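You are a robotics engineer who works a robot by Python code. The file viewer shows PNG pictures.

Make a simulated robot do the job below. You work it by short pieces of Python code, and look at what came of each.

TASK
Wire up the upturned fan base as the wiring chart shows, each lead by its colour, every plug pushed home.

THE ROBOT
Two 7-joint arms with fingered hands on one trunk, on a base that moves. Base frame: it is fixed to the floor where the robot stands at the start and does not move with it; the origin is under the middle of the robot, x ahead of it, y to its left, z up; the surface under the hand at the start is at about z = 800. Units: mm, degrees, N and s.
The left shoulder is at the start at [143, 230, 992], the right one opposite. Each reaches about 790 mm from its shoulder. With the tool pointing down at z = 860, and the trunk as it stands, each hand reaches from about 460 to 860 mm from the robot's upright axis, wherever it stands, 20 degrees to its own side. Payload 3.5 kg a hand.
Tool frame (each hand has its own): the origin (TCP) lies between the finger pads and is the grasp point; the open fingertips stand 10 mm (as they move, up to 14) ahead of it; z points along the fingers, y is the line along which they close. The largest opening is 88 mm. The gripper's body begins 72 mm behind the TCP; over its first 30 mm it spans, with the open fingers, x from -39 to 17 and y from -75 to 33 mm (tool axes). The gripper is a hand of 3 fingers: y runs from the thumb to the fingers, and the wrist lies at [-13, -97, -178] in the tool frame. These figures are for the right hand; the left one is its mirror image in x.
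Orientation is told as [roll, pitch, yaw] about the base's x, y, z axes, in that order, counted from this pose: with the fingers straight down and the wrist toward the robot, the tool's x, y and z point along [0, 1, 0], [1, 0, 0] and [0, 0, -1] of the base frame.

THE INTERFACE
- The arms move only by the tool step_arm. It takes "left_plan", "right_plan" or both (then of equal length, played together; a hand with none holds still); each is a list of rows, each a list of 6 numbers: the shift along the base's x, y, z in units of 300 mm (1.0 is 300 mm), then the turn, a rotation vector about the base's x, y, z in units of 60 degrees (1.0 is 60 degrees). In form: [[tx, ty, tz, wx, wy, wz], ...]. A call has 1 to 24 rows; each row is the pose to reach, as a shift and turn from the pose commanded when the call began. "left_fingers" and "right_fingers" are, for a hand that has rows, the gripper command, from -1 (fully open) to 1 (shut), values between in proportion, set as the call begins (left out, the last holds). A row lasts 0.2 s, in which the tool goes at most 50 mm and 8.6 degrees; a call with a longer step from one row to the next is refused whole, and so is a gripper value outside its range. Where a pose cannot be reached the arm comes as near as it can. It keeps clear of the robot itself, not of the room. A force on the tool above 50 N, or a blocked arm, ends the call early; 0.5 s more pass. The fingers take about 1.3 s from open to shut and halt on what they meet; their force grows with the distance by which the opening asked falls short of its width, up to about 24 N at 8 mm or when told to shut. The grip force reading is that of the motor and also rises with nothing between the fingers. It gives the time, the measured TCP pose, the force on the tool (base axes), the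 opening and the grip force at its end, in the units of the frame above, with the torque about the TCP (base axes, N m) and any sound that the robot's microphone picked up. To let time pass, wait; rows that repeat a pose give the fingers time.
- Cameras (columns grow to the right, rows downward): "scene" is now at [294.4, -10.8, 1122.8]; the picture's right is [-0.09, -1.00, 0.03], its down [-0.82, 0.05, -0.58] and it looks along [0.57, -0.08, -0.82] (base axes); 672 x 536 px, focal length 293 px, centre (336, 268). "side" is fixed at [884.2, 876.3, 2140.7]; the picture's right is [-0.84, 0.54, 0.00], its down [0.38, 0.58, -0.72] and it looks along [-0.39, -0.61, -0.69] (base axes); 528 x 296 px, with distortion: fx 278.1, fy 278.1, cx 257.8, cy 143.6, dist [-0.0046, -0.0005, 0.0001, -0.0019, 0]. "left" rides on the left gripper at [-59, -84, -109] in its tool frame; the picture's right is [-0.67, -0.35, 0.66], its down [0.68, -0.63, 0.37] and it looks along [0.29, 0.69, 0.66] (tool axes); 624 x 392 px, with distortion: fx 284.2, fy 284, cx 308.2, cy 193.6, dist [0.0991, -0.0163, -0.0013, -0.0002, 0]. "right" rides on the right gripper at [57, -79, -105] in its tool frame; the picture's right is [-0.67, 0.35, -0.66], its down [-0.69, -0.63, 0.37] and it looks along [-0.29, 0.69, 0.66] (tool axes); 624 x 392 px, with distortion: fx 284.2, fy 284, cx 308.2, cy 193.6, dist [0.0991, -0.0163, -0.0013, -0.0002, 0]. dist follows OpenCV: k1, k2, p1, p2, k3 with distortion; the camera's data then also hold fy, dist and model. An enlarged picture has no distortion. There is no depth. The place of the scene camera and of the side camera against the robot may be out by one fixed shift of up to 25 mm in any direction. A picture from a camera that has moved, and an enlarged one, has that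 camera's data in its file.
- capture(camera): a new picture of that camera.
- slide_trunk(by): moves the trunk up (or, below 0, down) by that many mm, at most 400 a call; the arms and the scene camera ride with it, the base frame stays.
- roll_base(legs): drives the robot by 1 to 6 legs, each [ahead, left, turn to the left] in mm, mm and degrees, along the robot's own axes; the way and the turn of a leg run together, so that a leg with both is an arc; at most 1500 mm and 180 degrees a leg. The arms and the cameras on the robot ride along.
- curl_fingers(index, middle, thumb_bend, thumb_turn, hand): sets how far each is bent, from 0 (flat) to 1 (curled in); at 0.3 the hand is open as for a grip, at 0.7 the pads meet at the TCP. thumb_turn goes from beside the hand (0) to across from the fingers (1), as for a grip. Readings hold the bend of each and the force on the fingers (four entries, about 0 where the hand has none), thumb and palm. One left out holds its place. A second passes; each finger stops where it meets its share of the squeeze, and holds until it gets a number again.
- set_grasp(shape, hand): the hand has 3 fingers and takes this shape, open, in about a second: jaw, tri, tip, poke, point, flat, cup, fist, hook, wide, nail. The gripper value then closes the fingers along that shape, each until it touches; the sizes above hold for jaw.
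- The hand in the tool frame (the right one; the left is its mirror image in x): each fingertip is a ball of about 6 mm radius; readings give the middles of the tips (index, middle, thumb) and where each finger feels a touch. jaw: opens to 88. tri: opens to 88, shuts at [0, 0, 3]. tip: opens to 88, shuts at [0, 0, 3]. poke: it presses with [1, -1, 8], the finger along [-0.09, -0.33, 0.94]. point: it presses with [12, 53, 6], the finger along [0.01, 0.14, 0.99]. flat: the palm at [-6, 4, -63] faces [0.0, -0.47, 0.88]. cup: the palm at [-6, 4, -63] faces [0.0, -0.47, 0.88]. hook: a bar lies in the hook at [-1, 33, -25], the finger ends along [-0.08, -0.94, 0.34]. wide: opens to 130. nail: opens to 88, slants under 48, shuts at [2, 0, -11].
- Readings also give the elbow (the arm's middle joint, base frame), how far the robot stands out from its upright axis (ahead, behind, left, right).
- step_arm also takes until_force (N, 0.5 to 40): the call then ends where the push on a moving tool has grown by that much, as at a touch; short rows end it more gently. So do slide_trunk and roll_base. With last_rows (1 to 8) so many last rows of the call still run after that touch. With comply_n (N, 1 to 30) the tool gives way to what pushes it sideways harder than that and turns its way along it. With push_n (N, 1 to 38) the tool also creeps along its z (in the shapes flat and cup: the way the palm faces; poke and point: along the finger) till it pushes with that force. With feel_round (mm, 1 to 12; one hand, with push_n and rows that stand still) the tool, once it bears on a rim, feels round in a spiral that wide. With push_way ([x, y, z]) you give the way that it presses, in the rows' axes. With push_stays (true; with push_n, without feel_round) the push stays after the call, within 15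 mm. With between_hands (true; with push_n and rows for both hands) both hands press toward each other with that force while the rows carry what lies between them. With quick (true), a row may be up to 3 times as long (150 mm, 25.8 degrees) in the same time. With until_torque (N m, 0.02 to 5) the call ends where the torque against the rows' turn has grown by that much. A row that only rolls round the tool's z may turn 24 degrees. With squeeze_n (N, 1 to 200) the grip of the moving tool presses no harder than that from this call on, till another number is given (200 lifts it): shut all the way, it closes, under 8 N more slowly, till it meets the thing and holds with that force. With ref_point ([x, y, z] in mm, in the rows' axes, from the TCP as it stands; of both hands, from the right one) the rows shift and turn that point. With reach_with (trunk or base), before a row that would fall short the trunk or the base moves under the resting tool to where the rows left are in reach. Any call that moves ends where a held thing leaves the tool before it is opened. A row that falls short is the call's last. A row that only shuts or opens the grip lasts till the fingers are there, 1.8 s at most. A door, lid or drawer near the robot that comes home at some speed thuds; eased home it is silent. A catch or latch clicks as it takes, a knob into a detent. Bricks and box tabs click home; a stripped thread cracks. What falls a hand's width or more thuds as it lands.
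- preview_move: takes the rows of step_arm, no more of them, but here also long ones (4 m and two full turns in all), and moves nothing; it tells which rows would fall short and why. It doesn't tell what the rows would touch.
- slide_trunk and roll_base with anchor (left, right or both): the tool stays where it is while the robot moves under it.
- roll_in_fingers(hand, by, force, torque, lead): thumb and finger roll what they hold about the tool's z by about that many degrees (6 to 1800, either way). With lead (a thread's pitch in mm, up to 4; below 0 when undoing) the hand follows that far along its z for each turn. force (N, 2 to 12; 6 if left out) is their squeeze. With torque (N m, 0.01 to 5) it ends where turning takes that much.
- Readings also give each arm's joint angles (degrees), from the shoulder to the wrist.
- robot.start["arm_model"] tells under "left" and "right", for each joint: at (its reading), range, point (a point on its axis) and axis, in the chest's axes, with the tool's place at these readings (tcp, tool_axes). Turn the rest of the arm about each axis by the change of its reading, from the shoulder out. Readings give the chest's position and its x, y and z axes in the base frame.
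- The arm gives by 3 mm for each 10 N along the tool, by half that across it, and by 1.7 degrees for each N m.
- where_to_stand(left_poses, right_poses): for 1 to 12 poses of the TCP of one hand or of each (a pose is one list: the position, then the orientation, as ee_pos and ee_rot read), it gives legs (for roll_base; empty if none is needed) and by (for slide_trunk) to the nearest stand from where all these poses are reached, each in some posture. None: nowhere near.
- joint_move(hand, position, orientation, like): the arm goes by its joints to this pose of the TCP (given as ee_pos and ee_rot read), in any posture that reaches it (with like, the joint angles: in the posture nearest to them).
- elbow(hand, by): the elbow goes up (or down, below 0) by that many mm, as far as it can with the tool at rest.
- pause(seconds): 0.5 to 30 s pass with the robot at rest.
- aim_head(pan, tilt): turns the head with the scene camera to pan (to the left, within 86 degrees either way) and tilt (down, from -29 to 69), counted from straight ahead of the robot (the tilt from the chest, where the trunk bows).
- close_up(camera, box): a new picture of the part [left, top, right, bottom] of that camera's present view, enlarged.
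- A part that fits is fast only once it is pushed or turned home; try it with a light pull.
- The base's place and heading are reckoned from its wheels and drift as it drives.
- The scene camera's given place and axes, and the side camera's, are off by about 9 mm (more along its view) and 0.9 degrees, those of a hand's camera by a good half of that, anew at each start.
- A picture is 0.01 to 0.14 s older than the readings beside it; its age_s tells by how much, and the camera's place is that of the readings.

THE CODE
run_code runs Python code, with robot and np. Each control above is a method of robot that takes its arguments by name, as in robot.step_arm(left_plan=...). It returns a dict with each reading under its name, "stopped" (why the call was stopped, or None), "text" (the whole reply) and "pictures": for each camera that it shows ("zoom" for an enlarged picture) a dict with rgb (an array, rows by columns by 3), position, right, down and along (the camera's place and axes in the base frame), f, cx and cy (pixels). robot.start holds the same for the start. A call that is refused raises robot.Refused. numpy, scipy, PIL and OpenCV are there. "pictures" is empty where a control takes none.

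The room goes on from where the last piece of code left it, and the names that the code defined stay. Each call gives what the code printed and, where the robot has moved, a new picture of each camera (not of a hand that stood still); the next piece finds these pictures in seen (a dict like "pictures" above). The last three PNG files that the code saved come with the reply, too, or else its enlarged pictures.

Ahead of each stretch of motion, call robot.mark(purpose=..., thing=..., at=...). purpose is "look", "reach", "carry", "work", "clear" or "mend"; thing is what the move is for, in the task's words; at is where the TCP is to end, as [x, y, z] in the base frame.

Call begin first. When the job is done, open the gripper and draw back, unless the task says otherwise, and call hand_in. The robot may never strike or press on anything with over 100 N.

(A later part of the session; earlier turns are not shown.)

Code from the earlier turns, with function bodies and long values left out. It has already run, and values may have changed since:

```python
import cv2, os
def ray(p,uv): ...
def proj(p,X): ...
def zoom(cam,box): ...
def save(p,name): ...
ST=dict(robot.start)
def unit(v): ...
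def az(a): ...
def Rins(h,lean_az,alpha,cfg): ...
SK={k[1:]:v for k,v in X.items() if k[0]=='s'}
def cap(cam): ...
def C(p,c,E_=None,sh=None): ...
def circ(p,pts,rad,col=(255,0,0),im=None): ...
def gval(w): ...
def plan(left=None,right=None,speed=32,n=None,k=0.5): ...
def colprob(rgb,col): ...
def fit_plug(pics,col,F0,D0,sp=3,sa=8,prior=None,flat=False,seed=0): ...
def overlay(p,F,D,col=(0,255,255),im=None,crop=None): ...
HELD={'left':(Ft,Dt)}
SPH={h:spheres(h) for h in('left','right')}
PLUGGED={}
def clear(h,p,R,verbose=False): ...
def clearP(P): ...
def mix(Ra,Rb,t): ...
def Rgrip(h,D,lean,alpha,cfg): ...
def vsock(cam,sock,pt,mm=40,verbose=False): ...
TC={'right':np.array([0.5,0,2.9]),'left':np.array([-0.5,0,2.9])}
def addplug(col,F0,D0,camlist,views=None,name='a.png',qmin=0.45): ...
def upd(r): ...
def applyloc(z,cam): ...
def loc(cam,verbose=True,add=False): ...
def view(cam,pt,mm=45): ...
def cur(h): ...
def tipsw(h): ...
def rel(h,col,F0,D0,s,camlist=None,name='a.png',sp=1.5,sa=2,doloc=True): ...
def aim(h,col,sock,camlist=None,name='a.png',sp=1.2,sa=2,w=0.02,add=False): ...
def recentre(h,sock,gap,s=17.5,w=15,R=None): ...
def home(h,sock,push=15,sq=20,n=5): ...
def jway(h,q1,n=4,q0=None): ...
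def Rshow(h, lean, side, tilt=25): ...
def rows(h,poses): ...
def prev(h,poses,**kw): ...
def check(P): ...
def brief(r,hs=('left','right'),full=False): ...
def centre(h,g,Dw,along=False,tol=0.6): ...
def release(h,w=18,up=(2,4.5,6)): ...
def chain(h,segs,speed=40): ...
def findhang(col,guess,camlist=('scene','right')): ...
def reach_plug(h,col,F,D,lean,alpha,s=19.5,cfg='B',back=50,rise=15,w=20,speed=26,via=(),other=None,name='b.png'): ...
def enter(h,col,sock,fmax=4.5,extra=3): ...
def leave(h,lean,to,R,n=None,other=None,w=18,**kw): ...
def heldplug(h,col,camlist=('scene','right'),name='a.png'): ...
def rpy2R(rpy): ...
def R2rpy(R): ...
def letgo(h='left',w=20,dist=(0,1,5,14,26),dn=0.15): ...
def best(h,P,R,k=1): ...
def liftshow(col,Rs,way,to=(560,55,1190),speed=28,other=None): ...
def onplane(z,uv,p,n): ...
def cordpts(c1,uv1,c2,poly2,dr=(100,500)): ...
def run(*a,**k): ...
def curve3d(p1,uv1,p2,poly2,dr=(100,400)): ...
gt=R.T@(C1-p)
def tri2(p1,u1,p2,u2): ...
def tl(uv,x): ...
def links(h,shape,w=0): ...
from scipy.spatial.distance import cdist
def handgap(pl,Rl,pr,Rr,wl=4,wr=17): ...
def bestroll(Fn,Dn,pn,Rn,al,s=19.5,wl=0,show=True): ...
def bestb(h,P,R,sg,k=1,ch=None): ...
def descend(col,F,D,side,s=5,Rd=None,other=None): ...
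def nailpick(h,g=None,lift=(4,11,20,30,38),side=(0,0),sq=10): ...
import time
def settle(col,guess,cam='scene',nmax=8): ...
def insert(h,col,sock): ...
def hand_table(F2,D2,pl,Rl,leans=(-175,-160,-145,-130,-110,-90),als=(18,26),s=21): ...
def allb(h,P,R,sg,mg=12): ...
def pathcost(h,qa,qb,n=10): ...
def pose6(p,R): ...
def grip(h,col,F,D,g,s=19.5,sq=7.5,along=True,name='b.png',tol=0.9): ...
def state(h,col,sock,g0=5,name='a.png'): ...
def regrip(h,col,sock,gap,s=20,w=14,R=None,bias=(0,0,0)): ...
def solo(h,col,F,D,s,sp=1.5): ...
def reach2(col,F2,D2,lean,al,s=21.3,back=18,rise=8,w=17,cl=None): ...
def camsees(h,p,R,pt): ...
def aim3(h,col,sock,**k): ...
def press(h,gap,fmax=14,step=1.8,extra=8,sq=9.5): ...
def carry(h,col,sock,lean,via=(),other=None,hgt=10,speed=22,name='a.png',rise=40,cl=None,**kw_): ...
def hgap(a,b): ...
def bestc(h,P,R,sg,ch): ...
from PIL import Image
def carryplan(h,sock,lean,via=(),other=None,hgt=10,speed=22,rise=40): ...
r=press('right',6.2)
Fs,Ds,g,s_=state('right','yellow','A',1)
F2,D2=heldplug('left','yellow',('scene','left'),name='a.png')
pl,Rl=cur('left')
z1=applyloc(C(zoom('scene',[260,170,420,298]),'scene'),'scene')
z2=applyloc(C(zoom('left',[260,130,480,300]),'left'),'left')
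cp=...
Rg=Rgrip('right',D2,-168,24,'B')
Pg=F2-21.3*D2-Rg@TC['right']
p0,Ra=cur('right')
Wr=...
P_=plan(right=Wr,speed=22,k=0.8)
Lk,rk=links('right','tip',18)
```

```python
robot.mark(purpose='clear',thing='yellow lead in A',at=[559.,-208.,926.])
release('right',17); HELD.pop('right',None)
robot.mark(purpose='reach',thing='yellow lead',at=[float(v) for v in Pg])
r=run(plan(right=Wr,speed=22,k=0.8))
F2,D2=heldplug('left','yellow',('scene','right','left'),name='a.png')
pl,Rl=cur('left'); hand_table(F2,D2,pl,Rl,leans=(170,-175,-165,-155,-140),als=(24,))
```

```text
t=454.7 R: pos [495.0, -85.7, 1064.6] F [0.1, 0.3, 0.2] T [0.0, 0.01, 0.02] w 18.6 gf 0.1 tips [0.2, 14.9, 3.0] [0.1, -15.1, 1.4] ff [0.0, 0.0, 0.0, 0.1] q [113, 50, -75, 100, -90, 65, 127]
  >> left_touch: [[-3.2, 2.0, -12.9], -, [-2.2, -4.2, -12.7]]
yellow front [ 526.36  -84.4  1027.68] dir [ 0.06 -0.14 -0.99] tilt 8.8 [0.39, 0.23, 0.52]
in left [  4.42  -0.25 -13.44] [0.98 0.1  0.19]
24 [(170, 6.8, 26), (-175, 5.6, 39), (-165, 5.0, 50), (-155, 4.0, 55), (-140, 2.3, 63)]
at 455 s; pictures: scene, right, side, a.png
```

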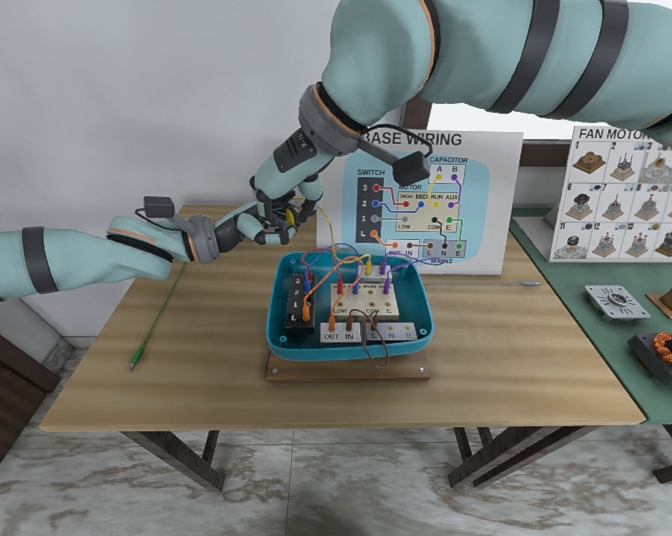

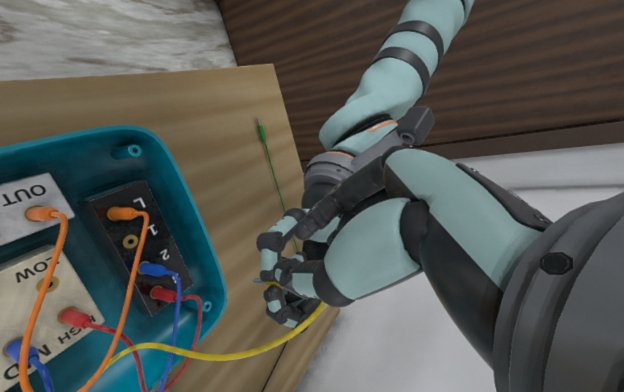

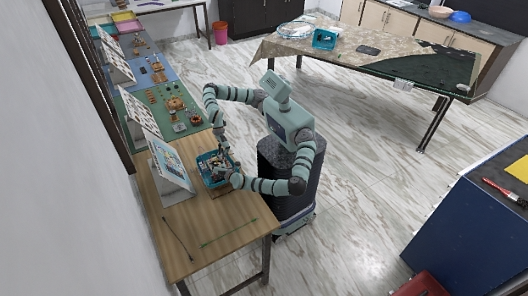

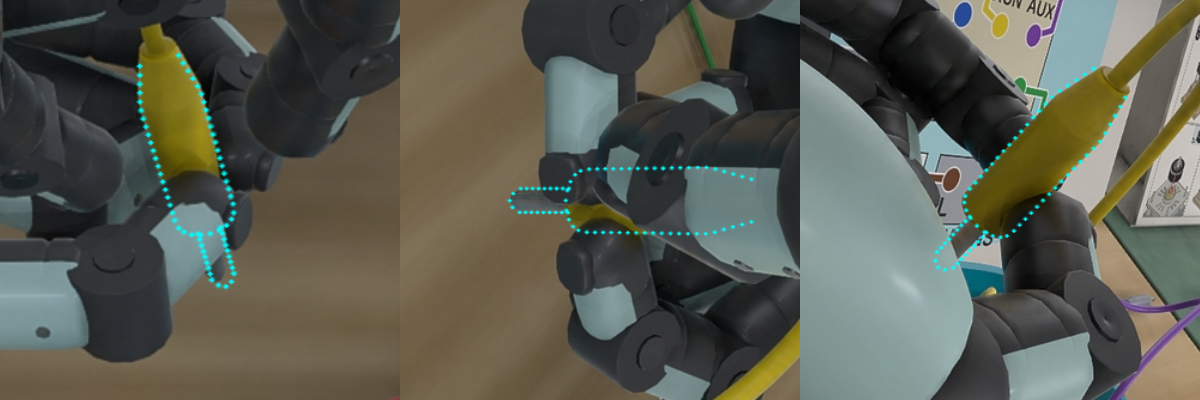

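```python
F3,D3,g=reach2('yellow',F2,D2,-168,24,s=21.3,back=12,rise=5,cl=['right','scene','left'])
```

```text
gap 4.663411072831209
t=456.1 R: pos [525.5, -82.2, 1051.7] F [-0.3, -0.1, -0.3] T [-0.02, -0.02, 0.03] w 18.6 gf 0.1 tips [0.2, 14.9, 3.0] [0.1, -15.1, 1.4] ff [0.0, 0.0, 0.0, 0.0] q [113, 47, -78, 96, -94, 64, 126]
  >> left_touch: [[-1.8, 2.6, -13.1], -, [-1.1, -4.9, -13.1]]
 loc right no sockets
 loc scene 5 sockets: shift [ 0.04  0.06 -0.28] turn [ 0.02  0.07 -0.  ]
 loc left 2 sockets: shift [-0.48  0.14 -0.18] turn [ 0.01  0.01 -0.02]
grip point in tool [0.76 1.35 1.81] dir [0.38 0.02 0.93] q [0.67, 0.51, 0.08] world front [ 527.21  -83.67 1028.49] dir [ 0.09 -0.12 -0.99]
at 456 s; pictures: scene, right, side, b.png
```

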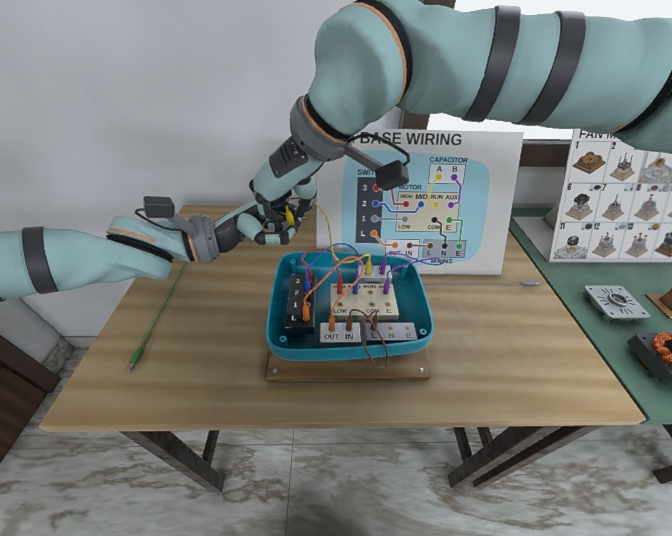

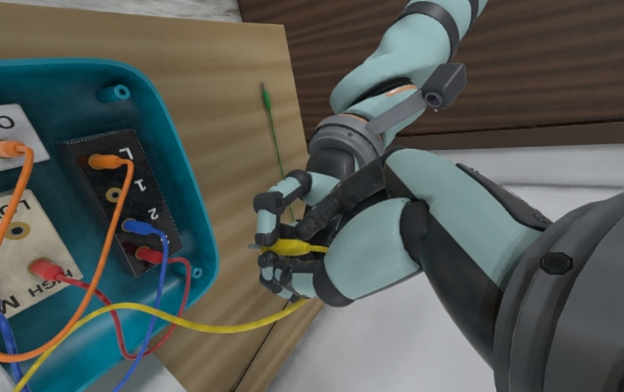

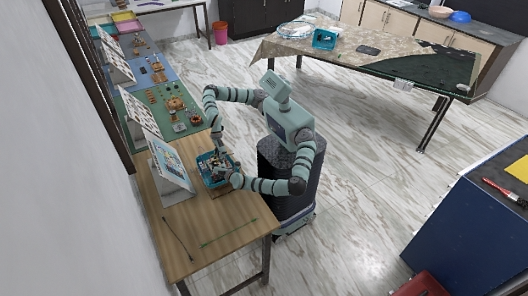

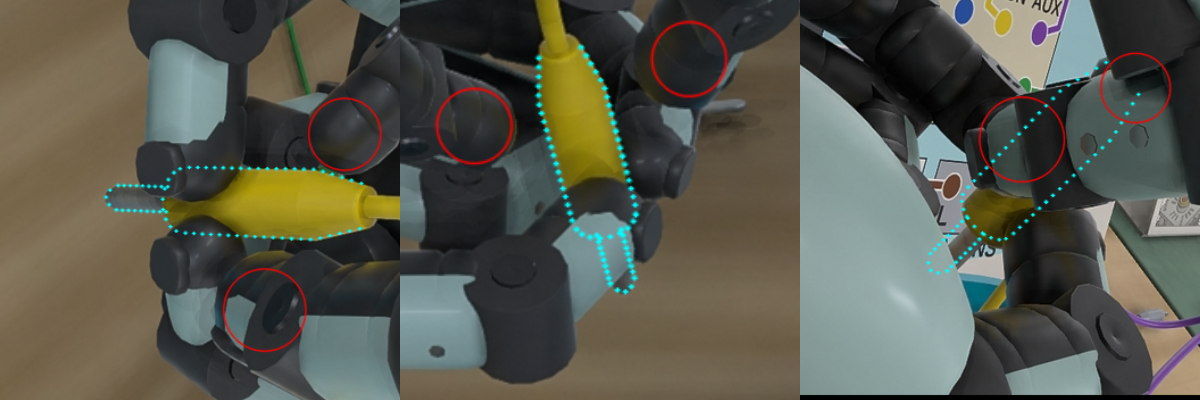

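```python
def closeon(h,col,F,D,g,s,cl,sq=7.5):
    p0,Ra=cur(h); Dt=Ra.T@D; e=g-TC[h]; ex=e-Dt*(e@Dt); d=Ra@(ex*[1,0.8,1])
    if np.hypot(ex[0],ex[2])<0.5 and abs(ex[1])<1.5: d=d*0
    r=run({h:[(p0+d,Ra)]*4},**{h[0]+'f':1},squeeze_n=sq)
    F,D,g=rel(h,col,F,D,s,camlist=cl,name='b.png',sp=1.5,sa=4); p,R=cur(h); HELD[h]=(R.T@(F-p),R.T@D)
    Ft,Dt=HELD[h]; print('axis at z=2.9:',Ft+Dt*(2.9-Ft[2])/Dt[2],'s = %.1f'%((Ft[2]-2.9)/Dt[2])); return F,D,g
F3,D3,g=closeon('right','yellow',F3,D3,g,21.3,['right','scene'])
```

```text
t=457.4 R: pos [524.0, -79.5, 1051.5] F [-0.6, -0.1, 1.0] T [0.02, 0.0, 0.0] w 3.5 gf 3.7 tips [0.6, 7.1, 3.9] [0.1, -10.4, 2.6] ff [2.9, 0.0, 2.5, 0.1] q [113, 47, -78, 96, -94, 64, 126]
  >> right_mean force: [-0.05, 0.41, 0.12] | right_touch: [[0.3, 2.6, 4.7], -, [-1.3, -4.2, 3.3]]
 loc right no sockets
 loc scene 5 sockets: shift [ 0.02  0.06 -0.28] turn [ 0.03  0.07 -0.01]
grip point in tool [4.12 1.01 0.53] dir [0.08 0.17 0.98] q [0.21, 0.33] world front [ 527.56  -77.51 1029.15] dir [ 0.33  0.1  -0.94]
axis at z=2.9: [4.33 1.41 2.9 ] s = 18.9
at 457 s; pictures: scene, right, side, b.png
```

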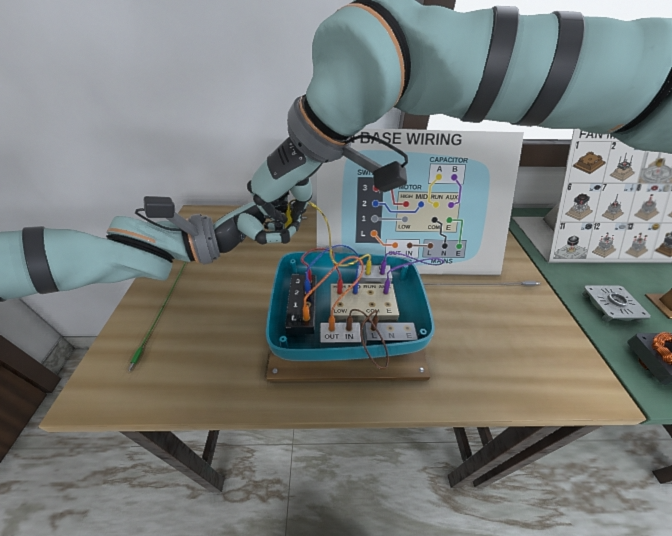

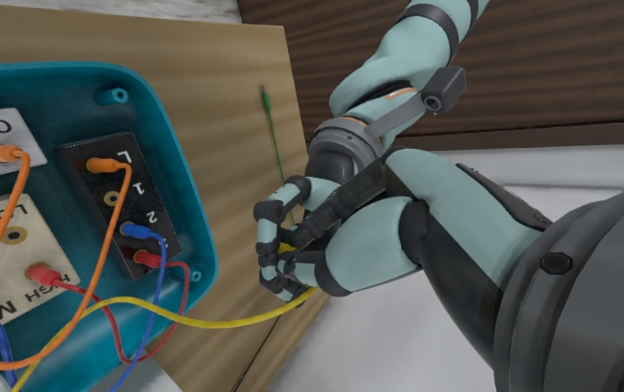

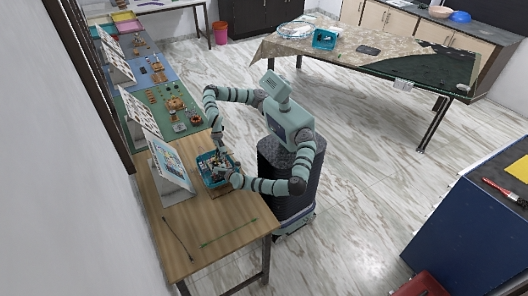

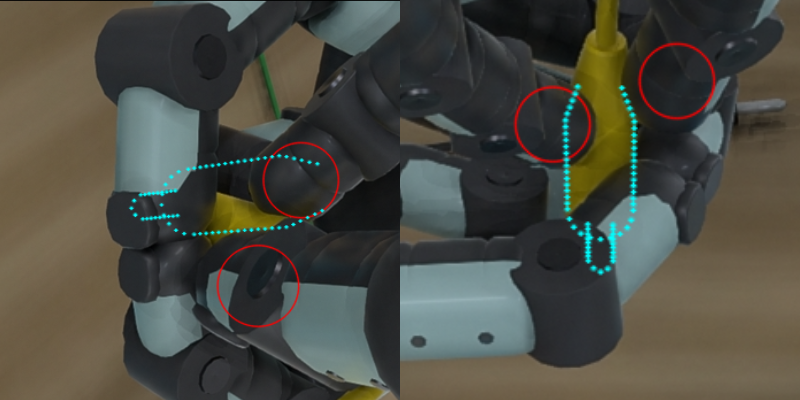

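```python
r=robot.pause(seconds=0.5); upd(r); brief(r)
pt=cur('right')[0]+[0,3,-15]
zs=[view(c,pt,32) for c in ('scene','right','left')]
Image.fromarray(np.hstack([cv2.resize(z['rgb'],(int(z['rgb'].shape[1]*450/z['rgb'].shape[0]),450)) for z in zs])).save('a.png')
```

```text
t=457.9 L: pos [522.6, -97.6, 1031.3] F [-0.1, 0.6, -0.1] T [-0.01, 0.04, 0.01] w 0.0 gf 7.7 tips [-3.9, 2.3, -11.8] [-1.8, -5.9, -11.8] ff [0.1, 0.0, 0.0, 0.0] q [86, 65, -84, 105, 38, 21, 124]
 R: pos [524.0, -79.5, 1051.5] F [-1.0, 0.3, -0.5] T [0.0, -0.02, -0.04] w 3.3 gf 3.0 tips [0.6, 7.1, 3.9] [0.1, -10.4, 2.6] ff [2.8, 0.0, 2.3, 0.1] q [113, 47, -78, 96, -94, 64, 126]
  >> left_mean force: [0.33, -0.48, -0.56] | right_mean force: [-0.19, 0.44, -0.2] | right_touch: [[-0.4, 3.4, 4.8], -, [-1.6, -4.7, 3.4]]
at 458 s; pictures: scene, side
```

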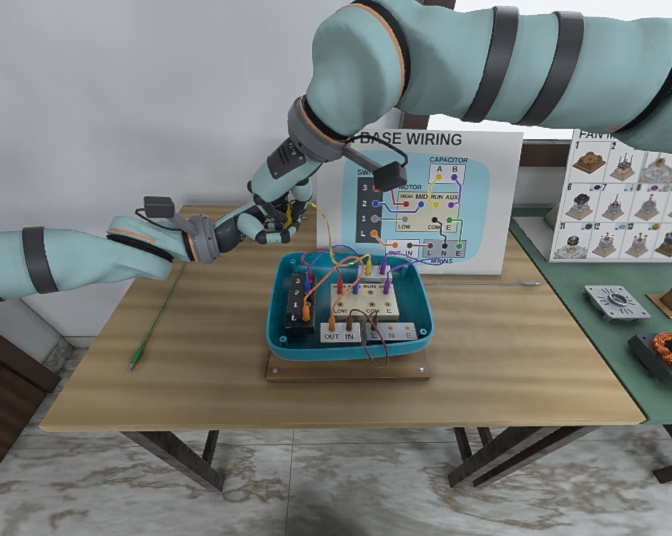

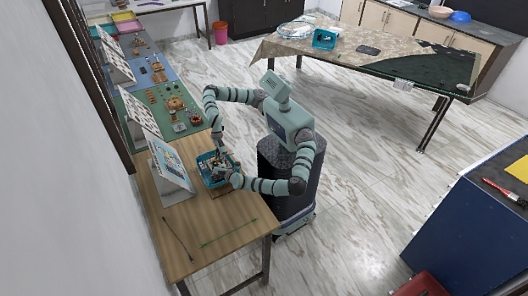

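View a.png

```text
The path a.png is not an absolute path, it should start with `/`. Maybe you meant /a.png?
```

```python
zs=[view(c,pt,32) for c in ('scene','right','left')]
save(np.hstack([cv2.resize(z['rgb'],(int(z['rgb'].shape[1]*420/z['rgb'].shape[0]),420)) for z in zs]),'c.png')
```

```text
at 458 s; pictures: c.png
```

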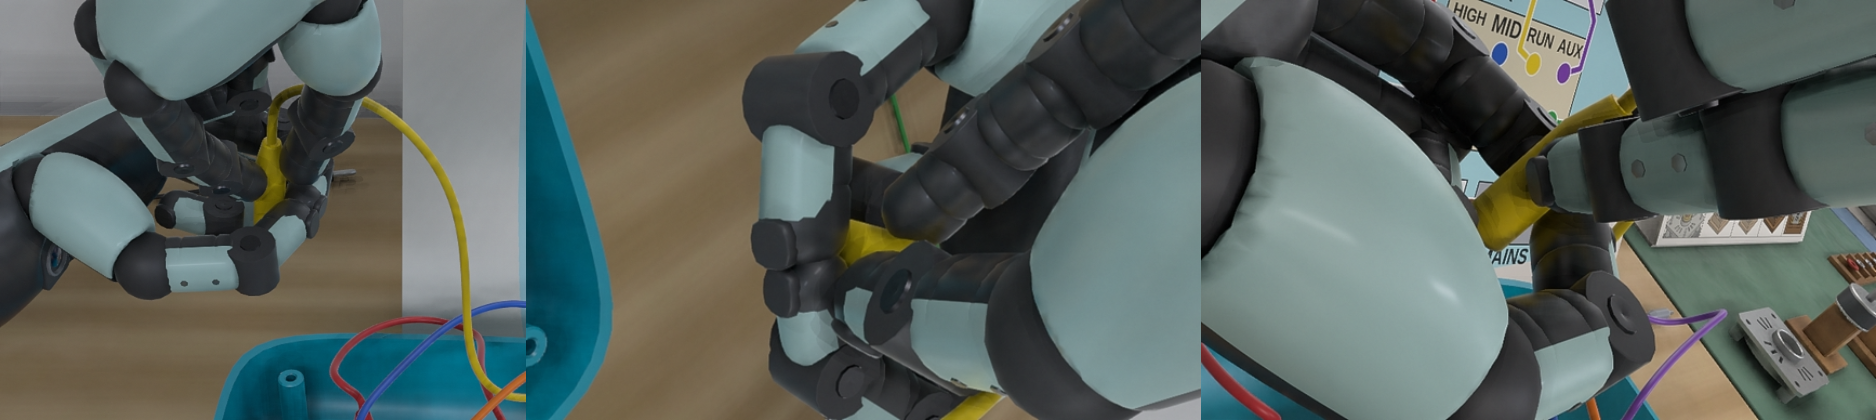

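```python
p,R=cur('right'); gp=p+R@np.array([-1.5,-0.7,4.5])
def fit_pinch(h,col,gp,D0,s0,camlist,sa=10,w=0.03,name='a.png',n=3):
    zs_=[z for z in(view(c,gp+D0*8,35) for c in camlist) if z is not None]
    def pr(F,D):
        e=gp-F; e=e-D*(e*D).sum(1)[:,None]; return w*(e**2).sum(1)
    res=[fit_plug(zs_,col,gp+D0*s0,D0,3,sa,prior=pr,seed=i) for i in range(n)]
    for F,D,q in res: print(F,D,q,'s %.1f'%((F-gp)@D))
    F,D,q=max(res,key=lambda t:sum(t[2])); save(np.hstack([overlay(z,F,D,crop=30) for z in zs_]),name); return F,D
F3,D3=fit_pinch('right','yellow',gp,unit([0.1,0.28,-0.95]),20,['scene','right','left'])
print(R.T@(F3-p),R.T@D3); pl,Rl=cur('left'); print('in left',Rl.T@(F3-pl),Rl.T@D3)
```

```text
[ 529.81  -77.71 1027.19] [ 0.11  0.09 -0.99] [0.3, 0.07, 0.43] s 21.3
[ 529.81  -77.71 1027.21] [ 0.11  0.1  -0.99] [0.3, 0.07, 0.43] s 21.3
[ 529.81  -77.7  1027.2 ] [ 0.11  0.1  -0.99] [0.3, 0.07, 0.43] s 21.3
[ 4.85  4.2  24.22] [0.3  0.22 0.93]
in left [  5.61   0.41 -20.8 ] [ 1.    0.07 -0.05]
at 458 s; pictures: a.png
```

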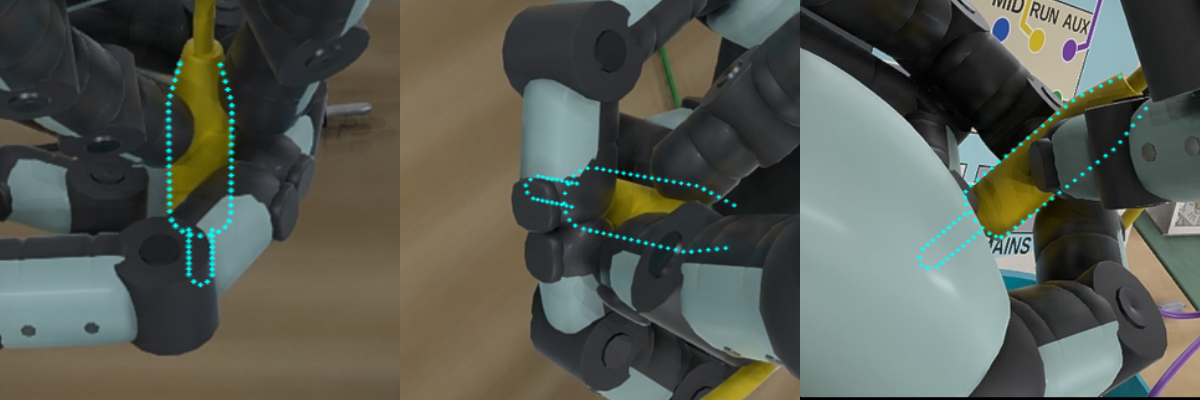

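```python
robot.mark(purpose='mend',thing='yellow lead: plug slipped in the handover',at=[float(v) for v in pl-Rl[:,2]*8])
pr_,Rr_=cur('right')
print([round(handgap(pl-Rl[:,2]*s+[0,0,-1],Rl,pr_,Rr_,18,4),1) for s in (0,4,8)])
r=run({'left':[(pl-Rl[:,2]*s+[0,0,-0.12*s],Rl) for s in (0,0.5,3,7,8)]},lf=gval(18))
p,R=cur('right'); tc=np.array([ST['right_touch'][0],ST['right_touch'][2]]).mean(0); tp=np.array(ST['right_fingertips'])[[0,2]].mean(0); gt=tp+(tc-tp)*1.7; print(gt)
F3,D3=fit_pinch('right','yellow',p+R@gt,D3,21,['scene','right','left'])
print(R.T@(F3-p),R.T@D3); pl,Rl=cur('left'); print('in left',Rl.T@(F3-pl),Rl.T@D3)
```

```text
[7.7, 5.2, 3.4]
t=459.3 L: pos [522.7, -97.5, 1031.3] F [0.4, -0.1, 0.5] T [0.0, -0.04, -0.01] w 18.1 gf 0.1 tips [-1.5, 15.3, -9.8] [-2.0, -15.9, -11.1] ff [0.0, 0.0, 0.1, 0.1] q [86, 65, -84, 105, 38, 21, 124]
  >> stopped in row 2 (right hand): the held thing left the tool; the commanded pose is now the measured one
Traceback (most recent call last):
  File "code261", line 4, in <module>
    r=run({'left':[(pl-Rl[:,2]*s+[0,0,-0.12*s],Rl) for s in (0,0.5,3,7,8)]},lf=gval(18))
  File "code134", line 5, in run
    if r['stopped'] and 'left the tool' in str(r['stopped']): raise RuntimeError('held thing left the tool')
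                                                              ^^^^^^^^^^^^^^^^^^^^^^^^^^^^^^^^^^^^^^^^^^^^^^
RuntimeError: held thing left the tool
at 460 s; pictures: scene, right, left, side
```

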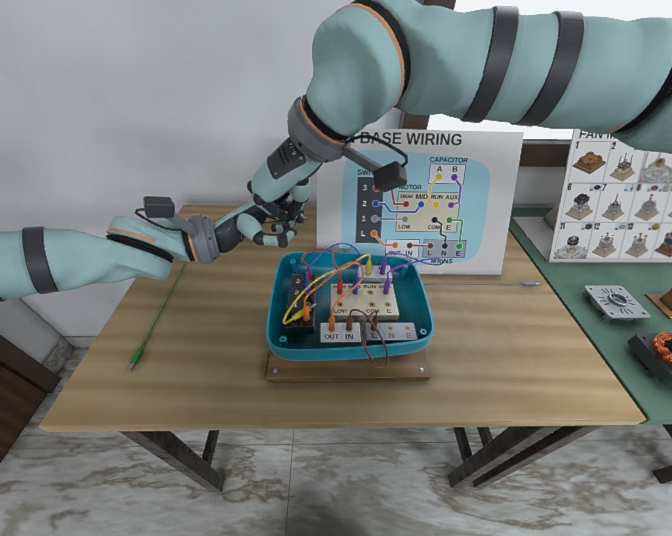

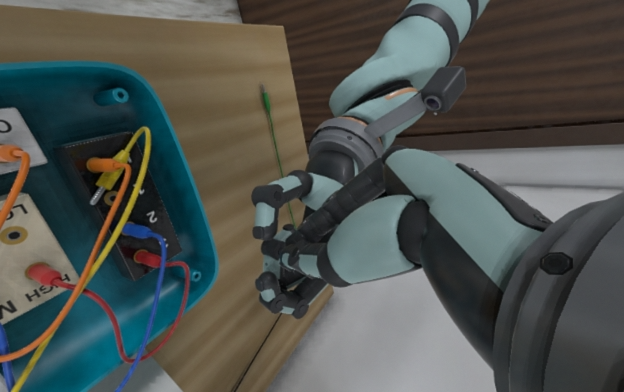

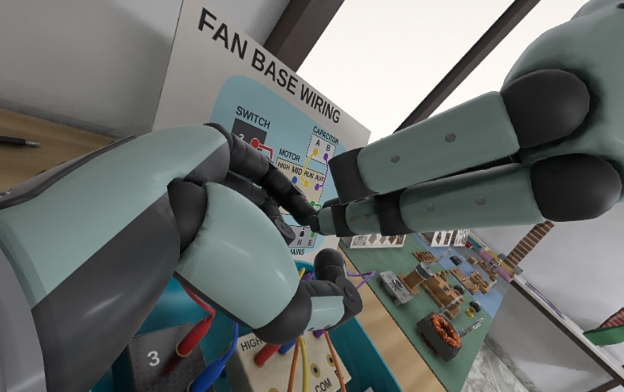

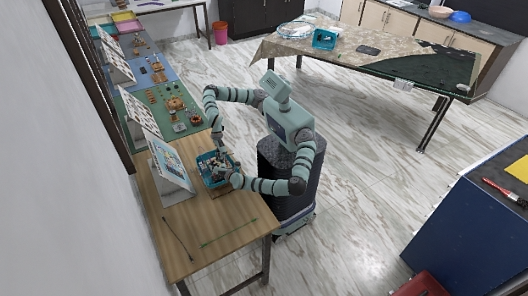

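```python
HELD.clear()
for c in ('scene','right','left'): loc(c)
zS=applyloc(C(zoom('scene',[270,240,390,336]),'scene'),'scene'); zR=applyloc(C(zoom('right',[0,110,240,260]),'right'),'right')
save(zS['rgb'],'a.png'); save(zR['rgb'],'b.png'); save(cap('right')['rgb'],'c.png')
```

```text
loc scene 5 sockets: shift [ 0.01  0.06 -0.27] turn [ 0.02  0.07 -0.01]
 loc right no sockets
 loc left 1 sockets: shift [-0.45  0.16 -0.21] turn [ 0.01  0.01 -0.01]
at 465 s; pictures: a.png, b.png, c.png
```

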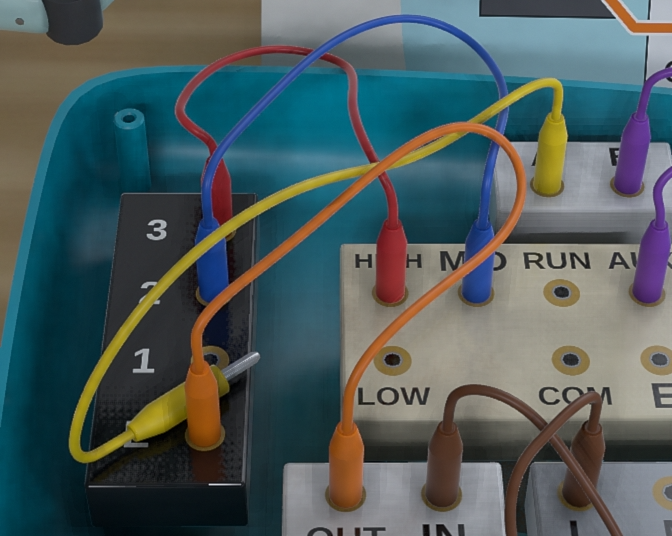

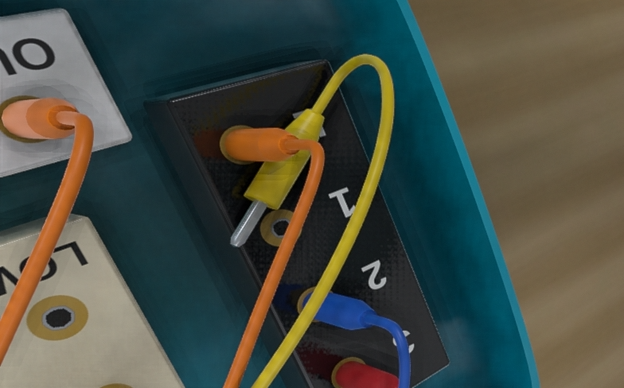

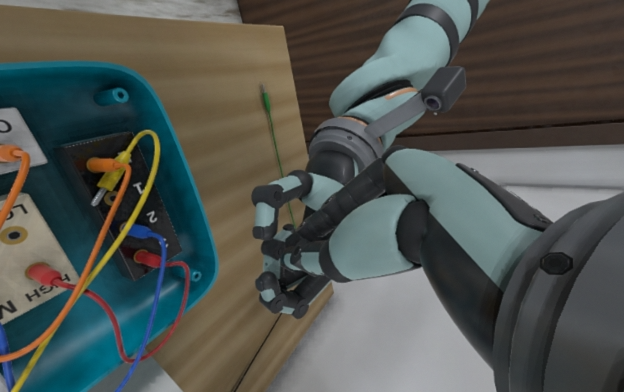

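```python
def refine(z,col,pts,half=9):
    cp=colprob(z['rgb'],col); pts=np.array(pts,float); out=[]
    for i,u in enumerate(pts):
        t=unit(np.r_[pts[min(i+1,len(pts)-1)]-pts[max(i-1,0)],0])[:2]; n=np.array([-t[1],t[0]]); s=np.arange(-half,half+.1,0.5)
        q=(u+n*s[:,None]).astype(np.float32); w=cv2.remap(cp.astype(np.float32),q[None,:,0],q[None,:,1],cv2.INTER_LINEAR)[0]
        out.append(u+n*((w*s).sum()/w.sum()) if w.sum()>2 else u)
    return np.array(out)
zS=applyloc(C(zoom('scene',[270,240,390,336]),'scene'),'scene'); zR=applyloc(C(zoom('right',[0,110,240,260]),'right'),'right'); pR=applyloc(C(cap('right'),'right'),'right')
uS=refine(zS,'yellow',[(126,437),(110,449),(95,457),(80,455),(76,435),(85,400),(110,350),(130,322),(150,298),(200,250),(260,208),(330,180),(365,172),(440,143),(500,108)])
uR=refine(zR,'yellow',[(316,112),(335,80),(345,68),(355,62),(372,60),(381,69),(385,80),(387,120),(375,175),(345,245),(305,315),(262,382)])
# into full right image
full=np.array([proj(pR,ray(zR,u)[0]+200*ray(zR,u)[1])[0] for u in uR]); full=np.vstack([full,[(70,305),(45,345),(20,388),(0,420),(-20,450)]])
cy=curve3d(zS,uS,pR,full,dr=(380,560)); print(cy); print(np.r_[0,np.cumsum(np.linalg.norm(np.diff(cy[:,:3],axis=0),axis=1))])
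uSo=[(198,360),(198,335),(215,305),(270,262),(330,212),(380,168),(440,135),(480,130),(515,165),(510,220),(460,272),(400,322),(360,370),(348,415)]
co=curve3d(zS,uSo[:6],pR,[(118,165),(125,172),(122,195),(110,232),(95,268),(75,305),(50,338),(25,355),(0,358)],dr=(380,560)); print(co)
save(np.hstack([circ(zS,cy[:,:3],1.0),cv2.resize(circ(zR,cy[:,:3],1.0),(853,536))]),'a.png')
```

```text
[[ 463.45  -74.52  907.16    0.06]
 [ 460.16  -70.07  907.24    0.07]
 [ 458.21  -66.29  906.53    0.02]
 [ 455.87  -62.83  910.25    0.04]
 [ 455.91  -62.35  919.31    0.05]
 [ 494.35  -59.82  884.13    0.02]
 [ 470.85  -72.95  935.14    0.91]
 [ 468.55  -79.24  948.98    1.94]
 [ 466.48  -85.04  960.65    2.11]
 [ 452.25  -99.07  993.45    0.06]
 [ 486.82 -113.6   970.75    0.07]
 [ 504.36 -132.8   962.57    0.03]
 [ 514.49 -143.18  955.12    0.29]
 [ 536.56 -167.55  942.69    0.07]
 [ 550.82 -186.82  943.6     0.12]]
[  0.     5.53   9.84  15.43  24.5   76.67 134.35 149.72 162.92 201.32 245.15 272.42 288.72 323.87 347.86]
[[ 500.72  -93.69  892.16    0.03]
 [ 473.32  -95.9   936.85    3.07]
 [ 470.73 -101.05  951.73    4.52]
 [ 493.64 -115.91  941.86    0.13]
 [ 513.82 -133.65  939.42    0.16]
 [ 521.09 -148.31  948.93    0.17]]
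at 468 s; pictures: a.png
```

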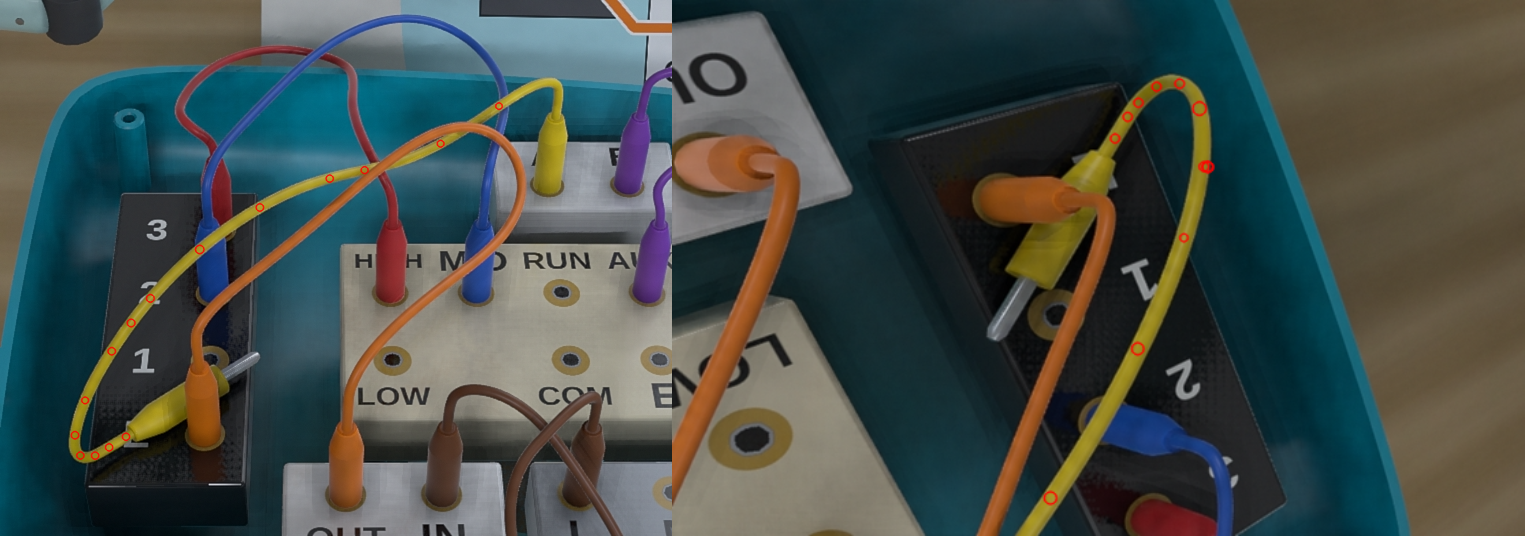

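```python
import linecache
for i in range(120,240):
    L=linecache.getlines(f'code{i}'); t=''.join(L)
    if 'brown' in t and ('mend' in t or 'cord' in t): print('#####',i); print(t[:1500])
z=view('side',np.array([480,-100,940.]),110); save(cv2.resize(circ(z,cy[[0,4,7,10,11,13],:3],2.0),None,fx=2,fy=2),'a.png')
```

```text
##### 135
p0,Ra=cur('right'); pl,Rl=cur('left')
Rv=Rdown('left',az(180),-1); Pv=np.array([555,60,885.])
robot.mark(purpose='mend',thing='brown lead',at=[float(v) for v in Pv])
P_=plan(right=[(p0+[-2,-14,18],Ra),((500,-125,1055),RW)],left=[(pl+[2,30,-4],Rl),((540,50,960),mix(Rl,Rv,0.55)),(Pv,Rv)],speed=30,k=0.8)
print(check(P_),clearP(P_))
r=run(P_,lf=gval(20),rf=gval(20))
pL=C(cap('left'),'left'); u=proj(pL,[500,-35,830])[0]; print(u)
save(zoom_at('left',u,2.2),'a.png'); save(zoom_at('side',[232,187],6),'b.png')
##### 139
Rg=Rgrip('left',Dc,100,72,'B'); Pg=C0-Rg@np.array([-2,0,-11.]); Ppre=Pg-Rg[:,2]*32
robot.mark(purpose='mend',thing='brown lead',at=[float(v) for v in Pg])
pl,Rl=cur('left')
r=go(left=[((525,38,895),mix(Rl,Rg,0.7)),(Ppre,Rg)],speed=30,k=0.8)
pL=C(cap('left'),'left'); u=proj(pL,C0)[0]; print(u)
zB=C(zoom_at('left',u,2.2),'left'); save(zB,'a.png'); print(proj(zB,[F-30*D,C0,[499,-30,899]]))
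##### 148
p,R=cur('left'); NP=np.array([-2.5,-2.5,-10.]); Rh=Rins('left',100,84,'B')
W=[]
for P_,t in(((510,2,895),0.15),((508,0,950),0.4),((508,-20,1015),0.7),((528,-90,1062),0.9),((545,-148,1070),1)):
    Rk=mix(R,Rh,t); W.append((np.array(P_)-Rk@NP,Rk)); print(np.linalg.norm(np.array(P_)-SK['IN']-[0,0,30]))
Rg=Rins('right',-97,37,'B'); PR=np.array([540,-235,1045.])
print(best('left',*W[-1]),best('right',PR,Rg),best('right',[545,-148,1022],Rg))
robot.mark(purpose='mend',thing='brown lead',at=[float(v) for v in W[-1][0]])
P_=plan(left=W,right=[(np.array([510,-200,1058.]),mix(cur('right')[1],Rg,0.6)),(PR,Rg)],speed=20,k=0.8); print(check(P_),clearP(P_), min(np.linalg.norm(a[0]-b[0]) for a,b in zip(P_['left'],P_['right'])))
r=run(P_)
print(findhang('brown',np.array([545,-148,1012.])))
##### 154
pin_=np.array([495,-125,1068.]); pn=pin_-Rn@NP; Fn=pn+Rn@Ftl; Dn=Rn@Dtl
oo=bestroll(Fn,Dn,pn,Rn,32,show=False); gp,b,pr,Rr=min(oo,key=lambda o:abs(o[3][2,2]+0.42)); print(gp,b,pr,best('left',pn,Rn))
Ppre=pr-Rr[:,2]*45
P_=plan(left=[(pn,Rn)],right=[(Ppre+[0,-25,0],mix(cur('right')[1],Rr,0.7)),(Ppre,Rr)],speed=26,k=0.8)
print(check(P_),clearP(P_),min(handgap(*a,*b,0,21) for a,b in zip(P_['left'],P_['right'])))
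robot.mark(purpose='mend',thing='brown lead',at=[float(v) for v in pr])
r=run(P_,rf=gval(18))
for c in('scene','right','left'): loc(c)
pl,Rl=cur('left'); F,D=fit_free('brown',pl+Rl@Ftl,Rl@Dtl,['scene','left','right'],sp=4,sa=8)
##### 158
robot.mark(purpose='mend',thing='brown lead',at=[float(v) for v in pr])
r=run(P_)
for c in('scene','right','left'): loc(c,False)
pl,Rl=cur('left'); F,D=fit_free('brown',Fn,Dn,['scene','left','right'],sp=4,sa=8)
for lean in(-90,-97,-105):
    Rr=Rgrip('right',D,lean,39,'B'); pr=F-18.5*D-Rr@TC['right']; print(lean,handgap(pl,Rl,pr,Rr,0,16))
at 470 s; pictures: a.png
```

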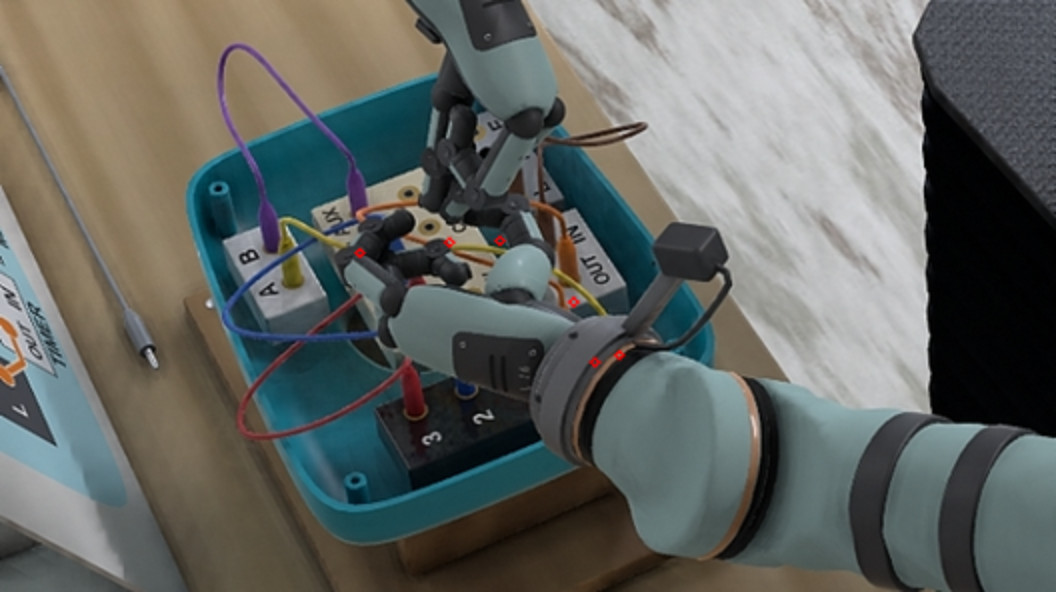

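```python
zS=applyloc(C(zoom('scene',[270,240,390,336]),'scene'),'scene'); zR=applyloc(C(zoom('right',[0,110,240,260]),'right'),'right'); zD=view('side',np.array([480,-100,940.]),110)
uS=refine(zS,'yellow',[(126,437),(110,449),(95,457),(80,455),(76,435),(85,400),(97,373),(110,350),(130,322),(150,298),(175,272),(200,250),(260,208),(330,180),(365,172),(440,143),(500,108)])
uD=refine(zD,'yellow',np.array([(445,243),(470,245),(497,250),(558,268),(572,277),(585,290),(602,311)])/2,half=3); 
uD=np.vstack([uD[:3],[(uD[2]+uD[3])/2+[0,-1]],uD[3:],[uD[-1]+(uD[-1]-uD[-2])*1.2]])
c2=curve3d(zS,uS[5:14],zD,uD,dr=(380,560)); print(c2)
print(proj(zD,[SK['A'],SK['3']+[0,0,0],SK['OUT']])*2)
save(np.hstack([circ(zS,c2[:,:3],1.0),cv2.resize(circ(zR,c2[:,:3],1.0),(853,536))]),'a.png')
save(cv2.resize(circ(zD,np.vstack([c2[:,:3],[SK['A'],SK['3'],SK['COM']]]),1.5),None,fx=2,fy=2),'b.png')
```

```text
[[ 454.93  -66.65  935.36    0.09]
 [ 457.73  -70.59  942.4     0.16]
 [ 460.01  -74.46  948.41    0.13]
 [ 463.15  -79.89  955.38    0.02]
 [ 466.47  -85.05  960.64    0.06]
 [ 471.69  -91.5   964.22    0.1 ]
 [ 477.41  -97.81  966.08    0.16]
 [ 490.71 -113.61  966.73    0.14]
 [ 505.07 -132.85  961.87    0.14]]
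[[292.45 279.24]
 [414.55 408.67]
 [569.01 277.65]]
at 473 s; pictures: a.png, b.png
```

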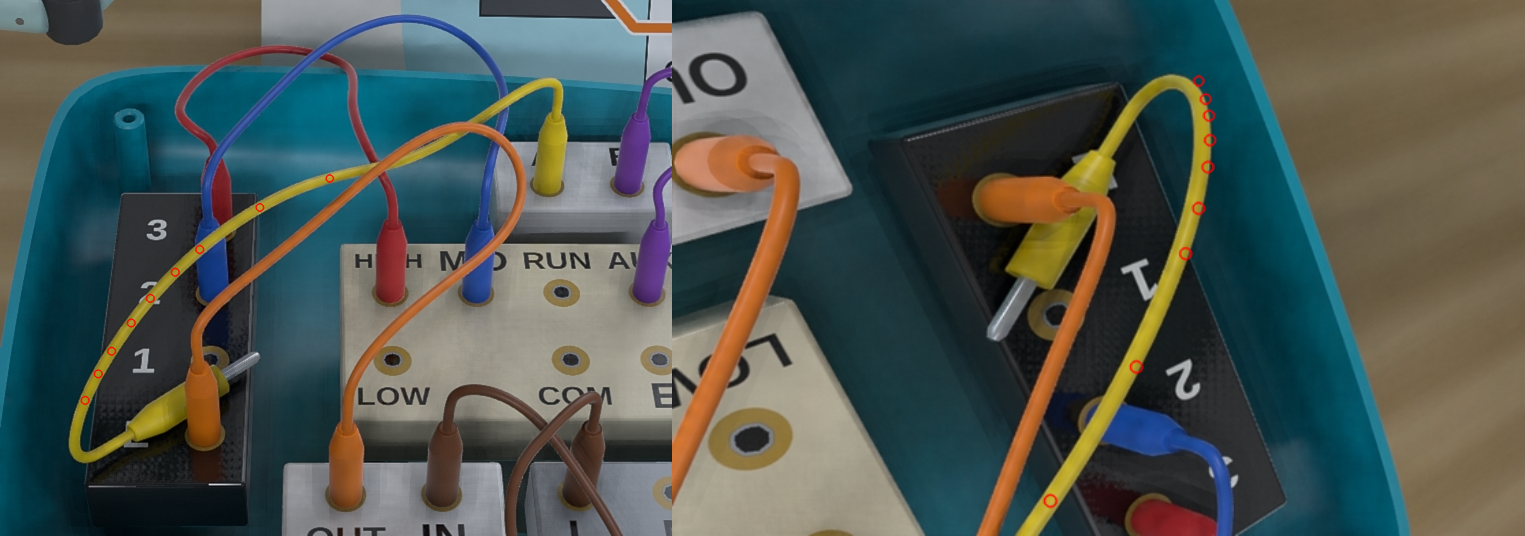

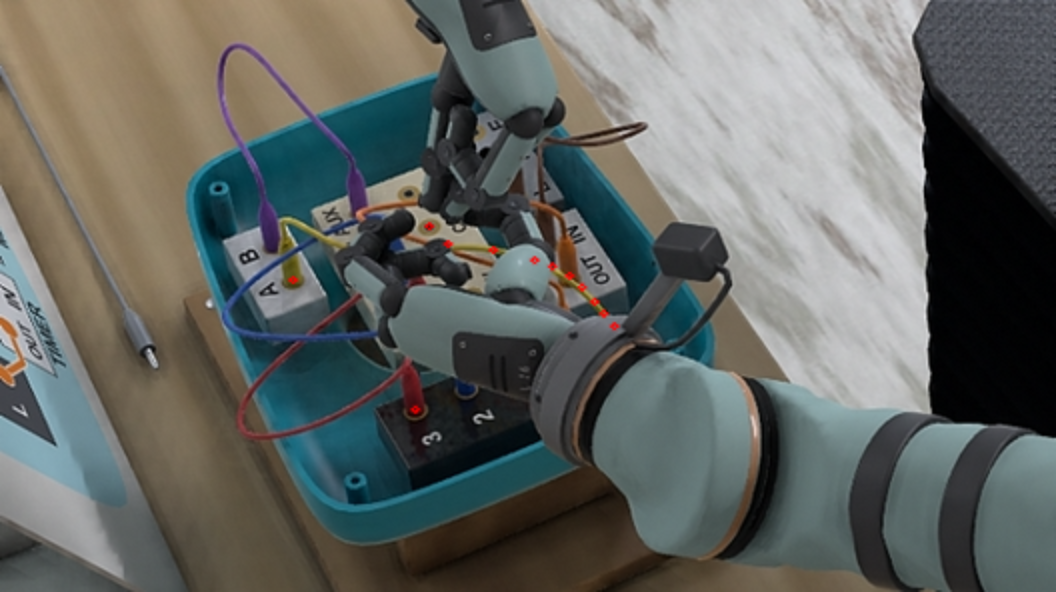

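```python
Cc=np.array([457.0,-68.8,939.]); Dc=unit([-0.33,0.47,-0.82]); NP=np.array([-2.5,-2.5,-11.0])
for lean in (55,65,75):
    for al in (85,72,60):
        Rg=Rgrip('left',Dc,lean,al,'A'); Pg=Cc-Rg@np.array([-2.2,-0.5,-11.])
        Lk,rk=links('left','nail',18); Pw=Pg+Lk@Rg.T
        print(lean,al,np.round(Rg[:,2],2),clear('left',Pg,Rg),'lowest finger %.0f'%(Pw[:,2]-rk)[:-len([n for n in SPH['left'][2] if n in('wrist','palm','cam')])].min(),bestb('left',Pg,Rg,1))
```

```text
55 85 [-0.68 -0.7  -0.23] (3.4, 'rim', 'finger') lowest finger 914 [([50, 45, -34, 98, -96, 80, -150], 22)]
55 72 [-0.72 -0.56 -0.41] (11.7, 'rim', 'finger') lowest finger 917 [([66, 53, -52, 97, -88, 75, -154], 18)]
55 60 [-0.73 -0.41 -0.55] (20.0, 'rim', 'finger') lowest finger 920 [([72, 52, -56, 96, -95, 82, -157], 15)]
65 85 [-0.57 -0.76 -0.32] (5.3, 'rim', 'finger') lowest finger 916 [([59, 58, -51, 106, -85, 56, -137], 35)]
65 72 [-0.61 -0.62 -0.49] (13.6, 'rim', 'finger') lowest finger 919 [([67, 57, -54, 105, -93, 66, -140], 32)]
65 60 [-0.63 -0.46 -0.62] (21.4, 'rim', 'finger') lowest finger 920 [([88, 60, -77, 104, -84, 60, -143], 29)]
75 85 [-0.44 -0.81 -0.39] (10.3, 'rim', 'finger') lowest finger 918 [([60, 62, -54, 114, -97, 47, -119], 30)]
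75 72 [-0.49 -0.67 -0.56] (17.9, 'rim', 'finger') lowest finger 922 [([69, 61, -58, 112, -102, 59, -123], 32)]
75 60 [-0.52 -0.5  -0.69] (24.9, 'rim', 'finger') lowest finger 922 [([77, 59, -62, 111, -107, 69, -128], 33)]
at 473 s; pictures: none, as the robot has not moved
```

```python
Rg=Rgrip('left',Dc,66,74,'A'); Pg=Cc-Rg@np.array([-2.2,-0.5,-11.]); print(bestb('left',Pg,Rg,-1,k=3),bestb('left',Pg,Rg,1,k=3))
pl,Rl=cur('left'); pr_,Rr_=cur('right')
Rw=Rins('right',-145,35,'B'); Pw_=np.array([462,-180,1050.]); print(best('right',Pw_,Rw))
WL=[(pl-Rl[:,2]*30+[0,0,-8],Rl),(np.array([505,-42,992.]),mix(Rl,Rg,0.6)),(Pg-Rg[:,2]*28,Rg)]
WR=[(pr_+[-8,-6,18],Rr_),(np.array([485,-135,1070.]),mix(Rr_,Rw,0.6)),(Pw_,Rw)]
P_=plan(left=WL,right=WR,speed=20,k=0.8); print(len(P_['left']),clearP(P_),check(P_)); print([round(handgap(*a,*b,18,10)) for a,b in zip(P_['left'],P_['right'])])
print(prev('left',P_['left']+[(Pg,Rg)]))
```

```text
[([66, 58, -54, 106, 122, -63, 77], 38), ([43, 29, -15, 106, 114, -110, 96], 38), ([48, 40, -26, 106, 115, -94, 90], 38)] [([66, 58, -54, 106, -92, 63, -138], 34), ([80, 63, -73, 106, -76, 50, -139], 33), ([55, 50, -38, 106, -107, 78, -140], 32)]
[([96, 73, -69, 115, -68, 56, 83], 29)]
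13 {'left': (28.9, 'rim', 'finger'), 'right': (137.1, 'plugs', 'thumb')} every row is in reach
[7, 16, 35, 47, 60, 75, 90, 104, 115, 123, 131, 136, 139]
every row is in reach
at 476 s; pictures: scene, side
```

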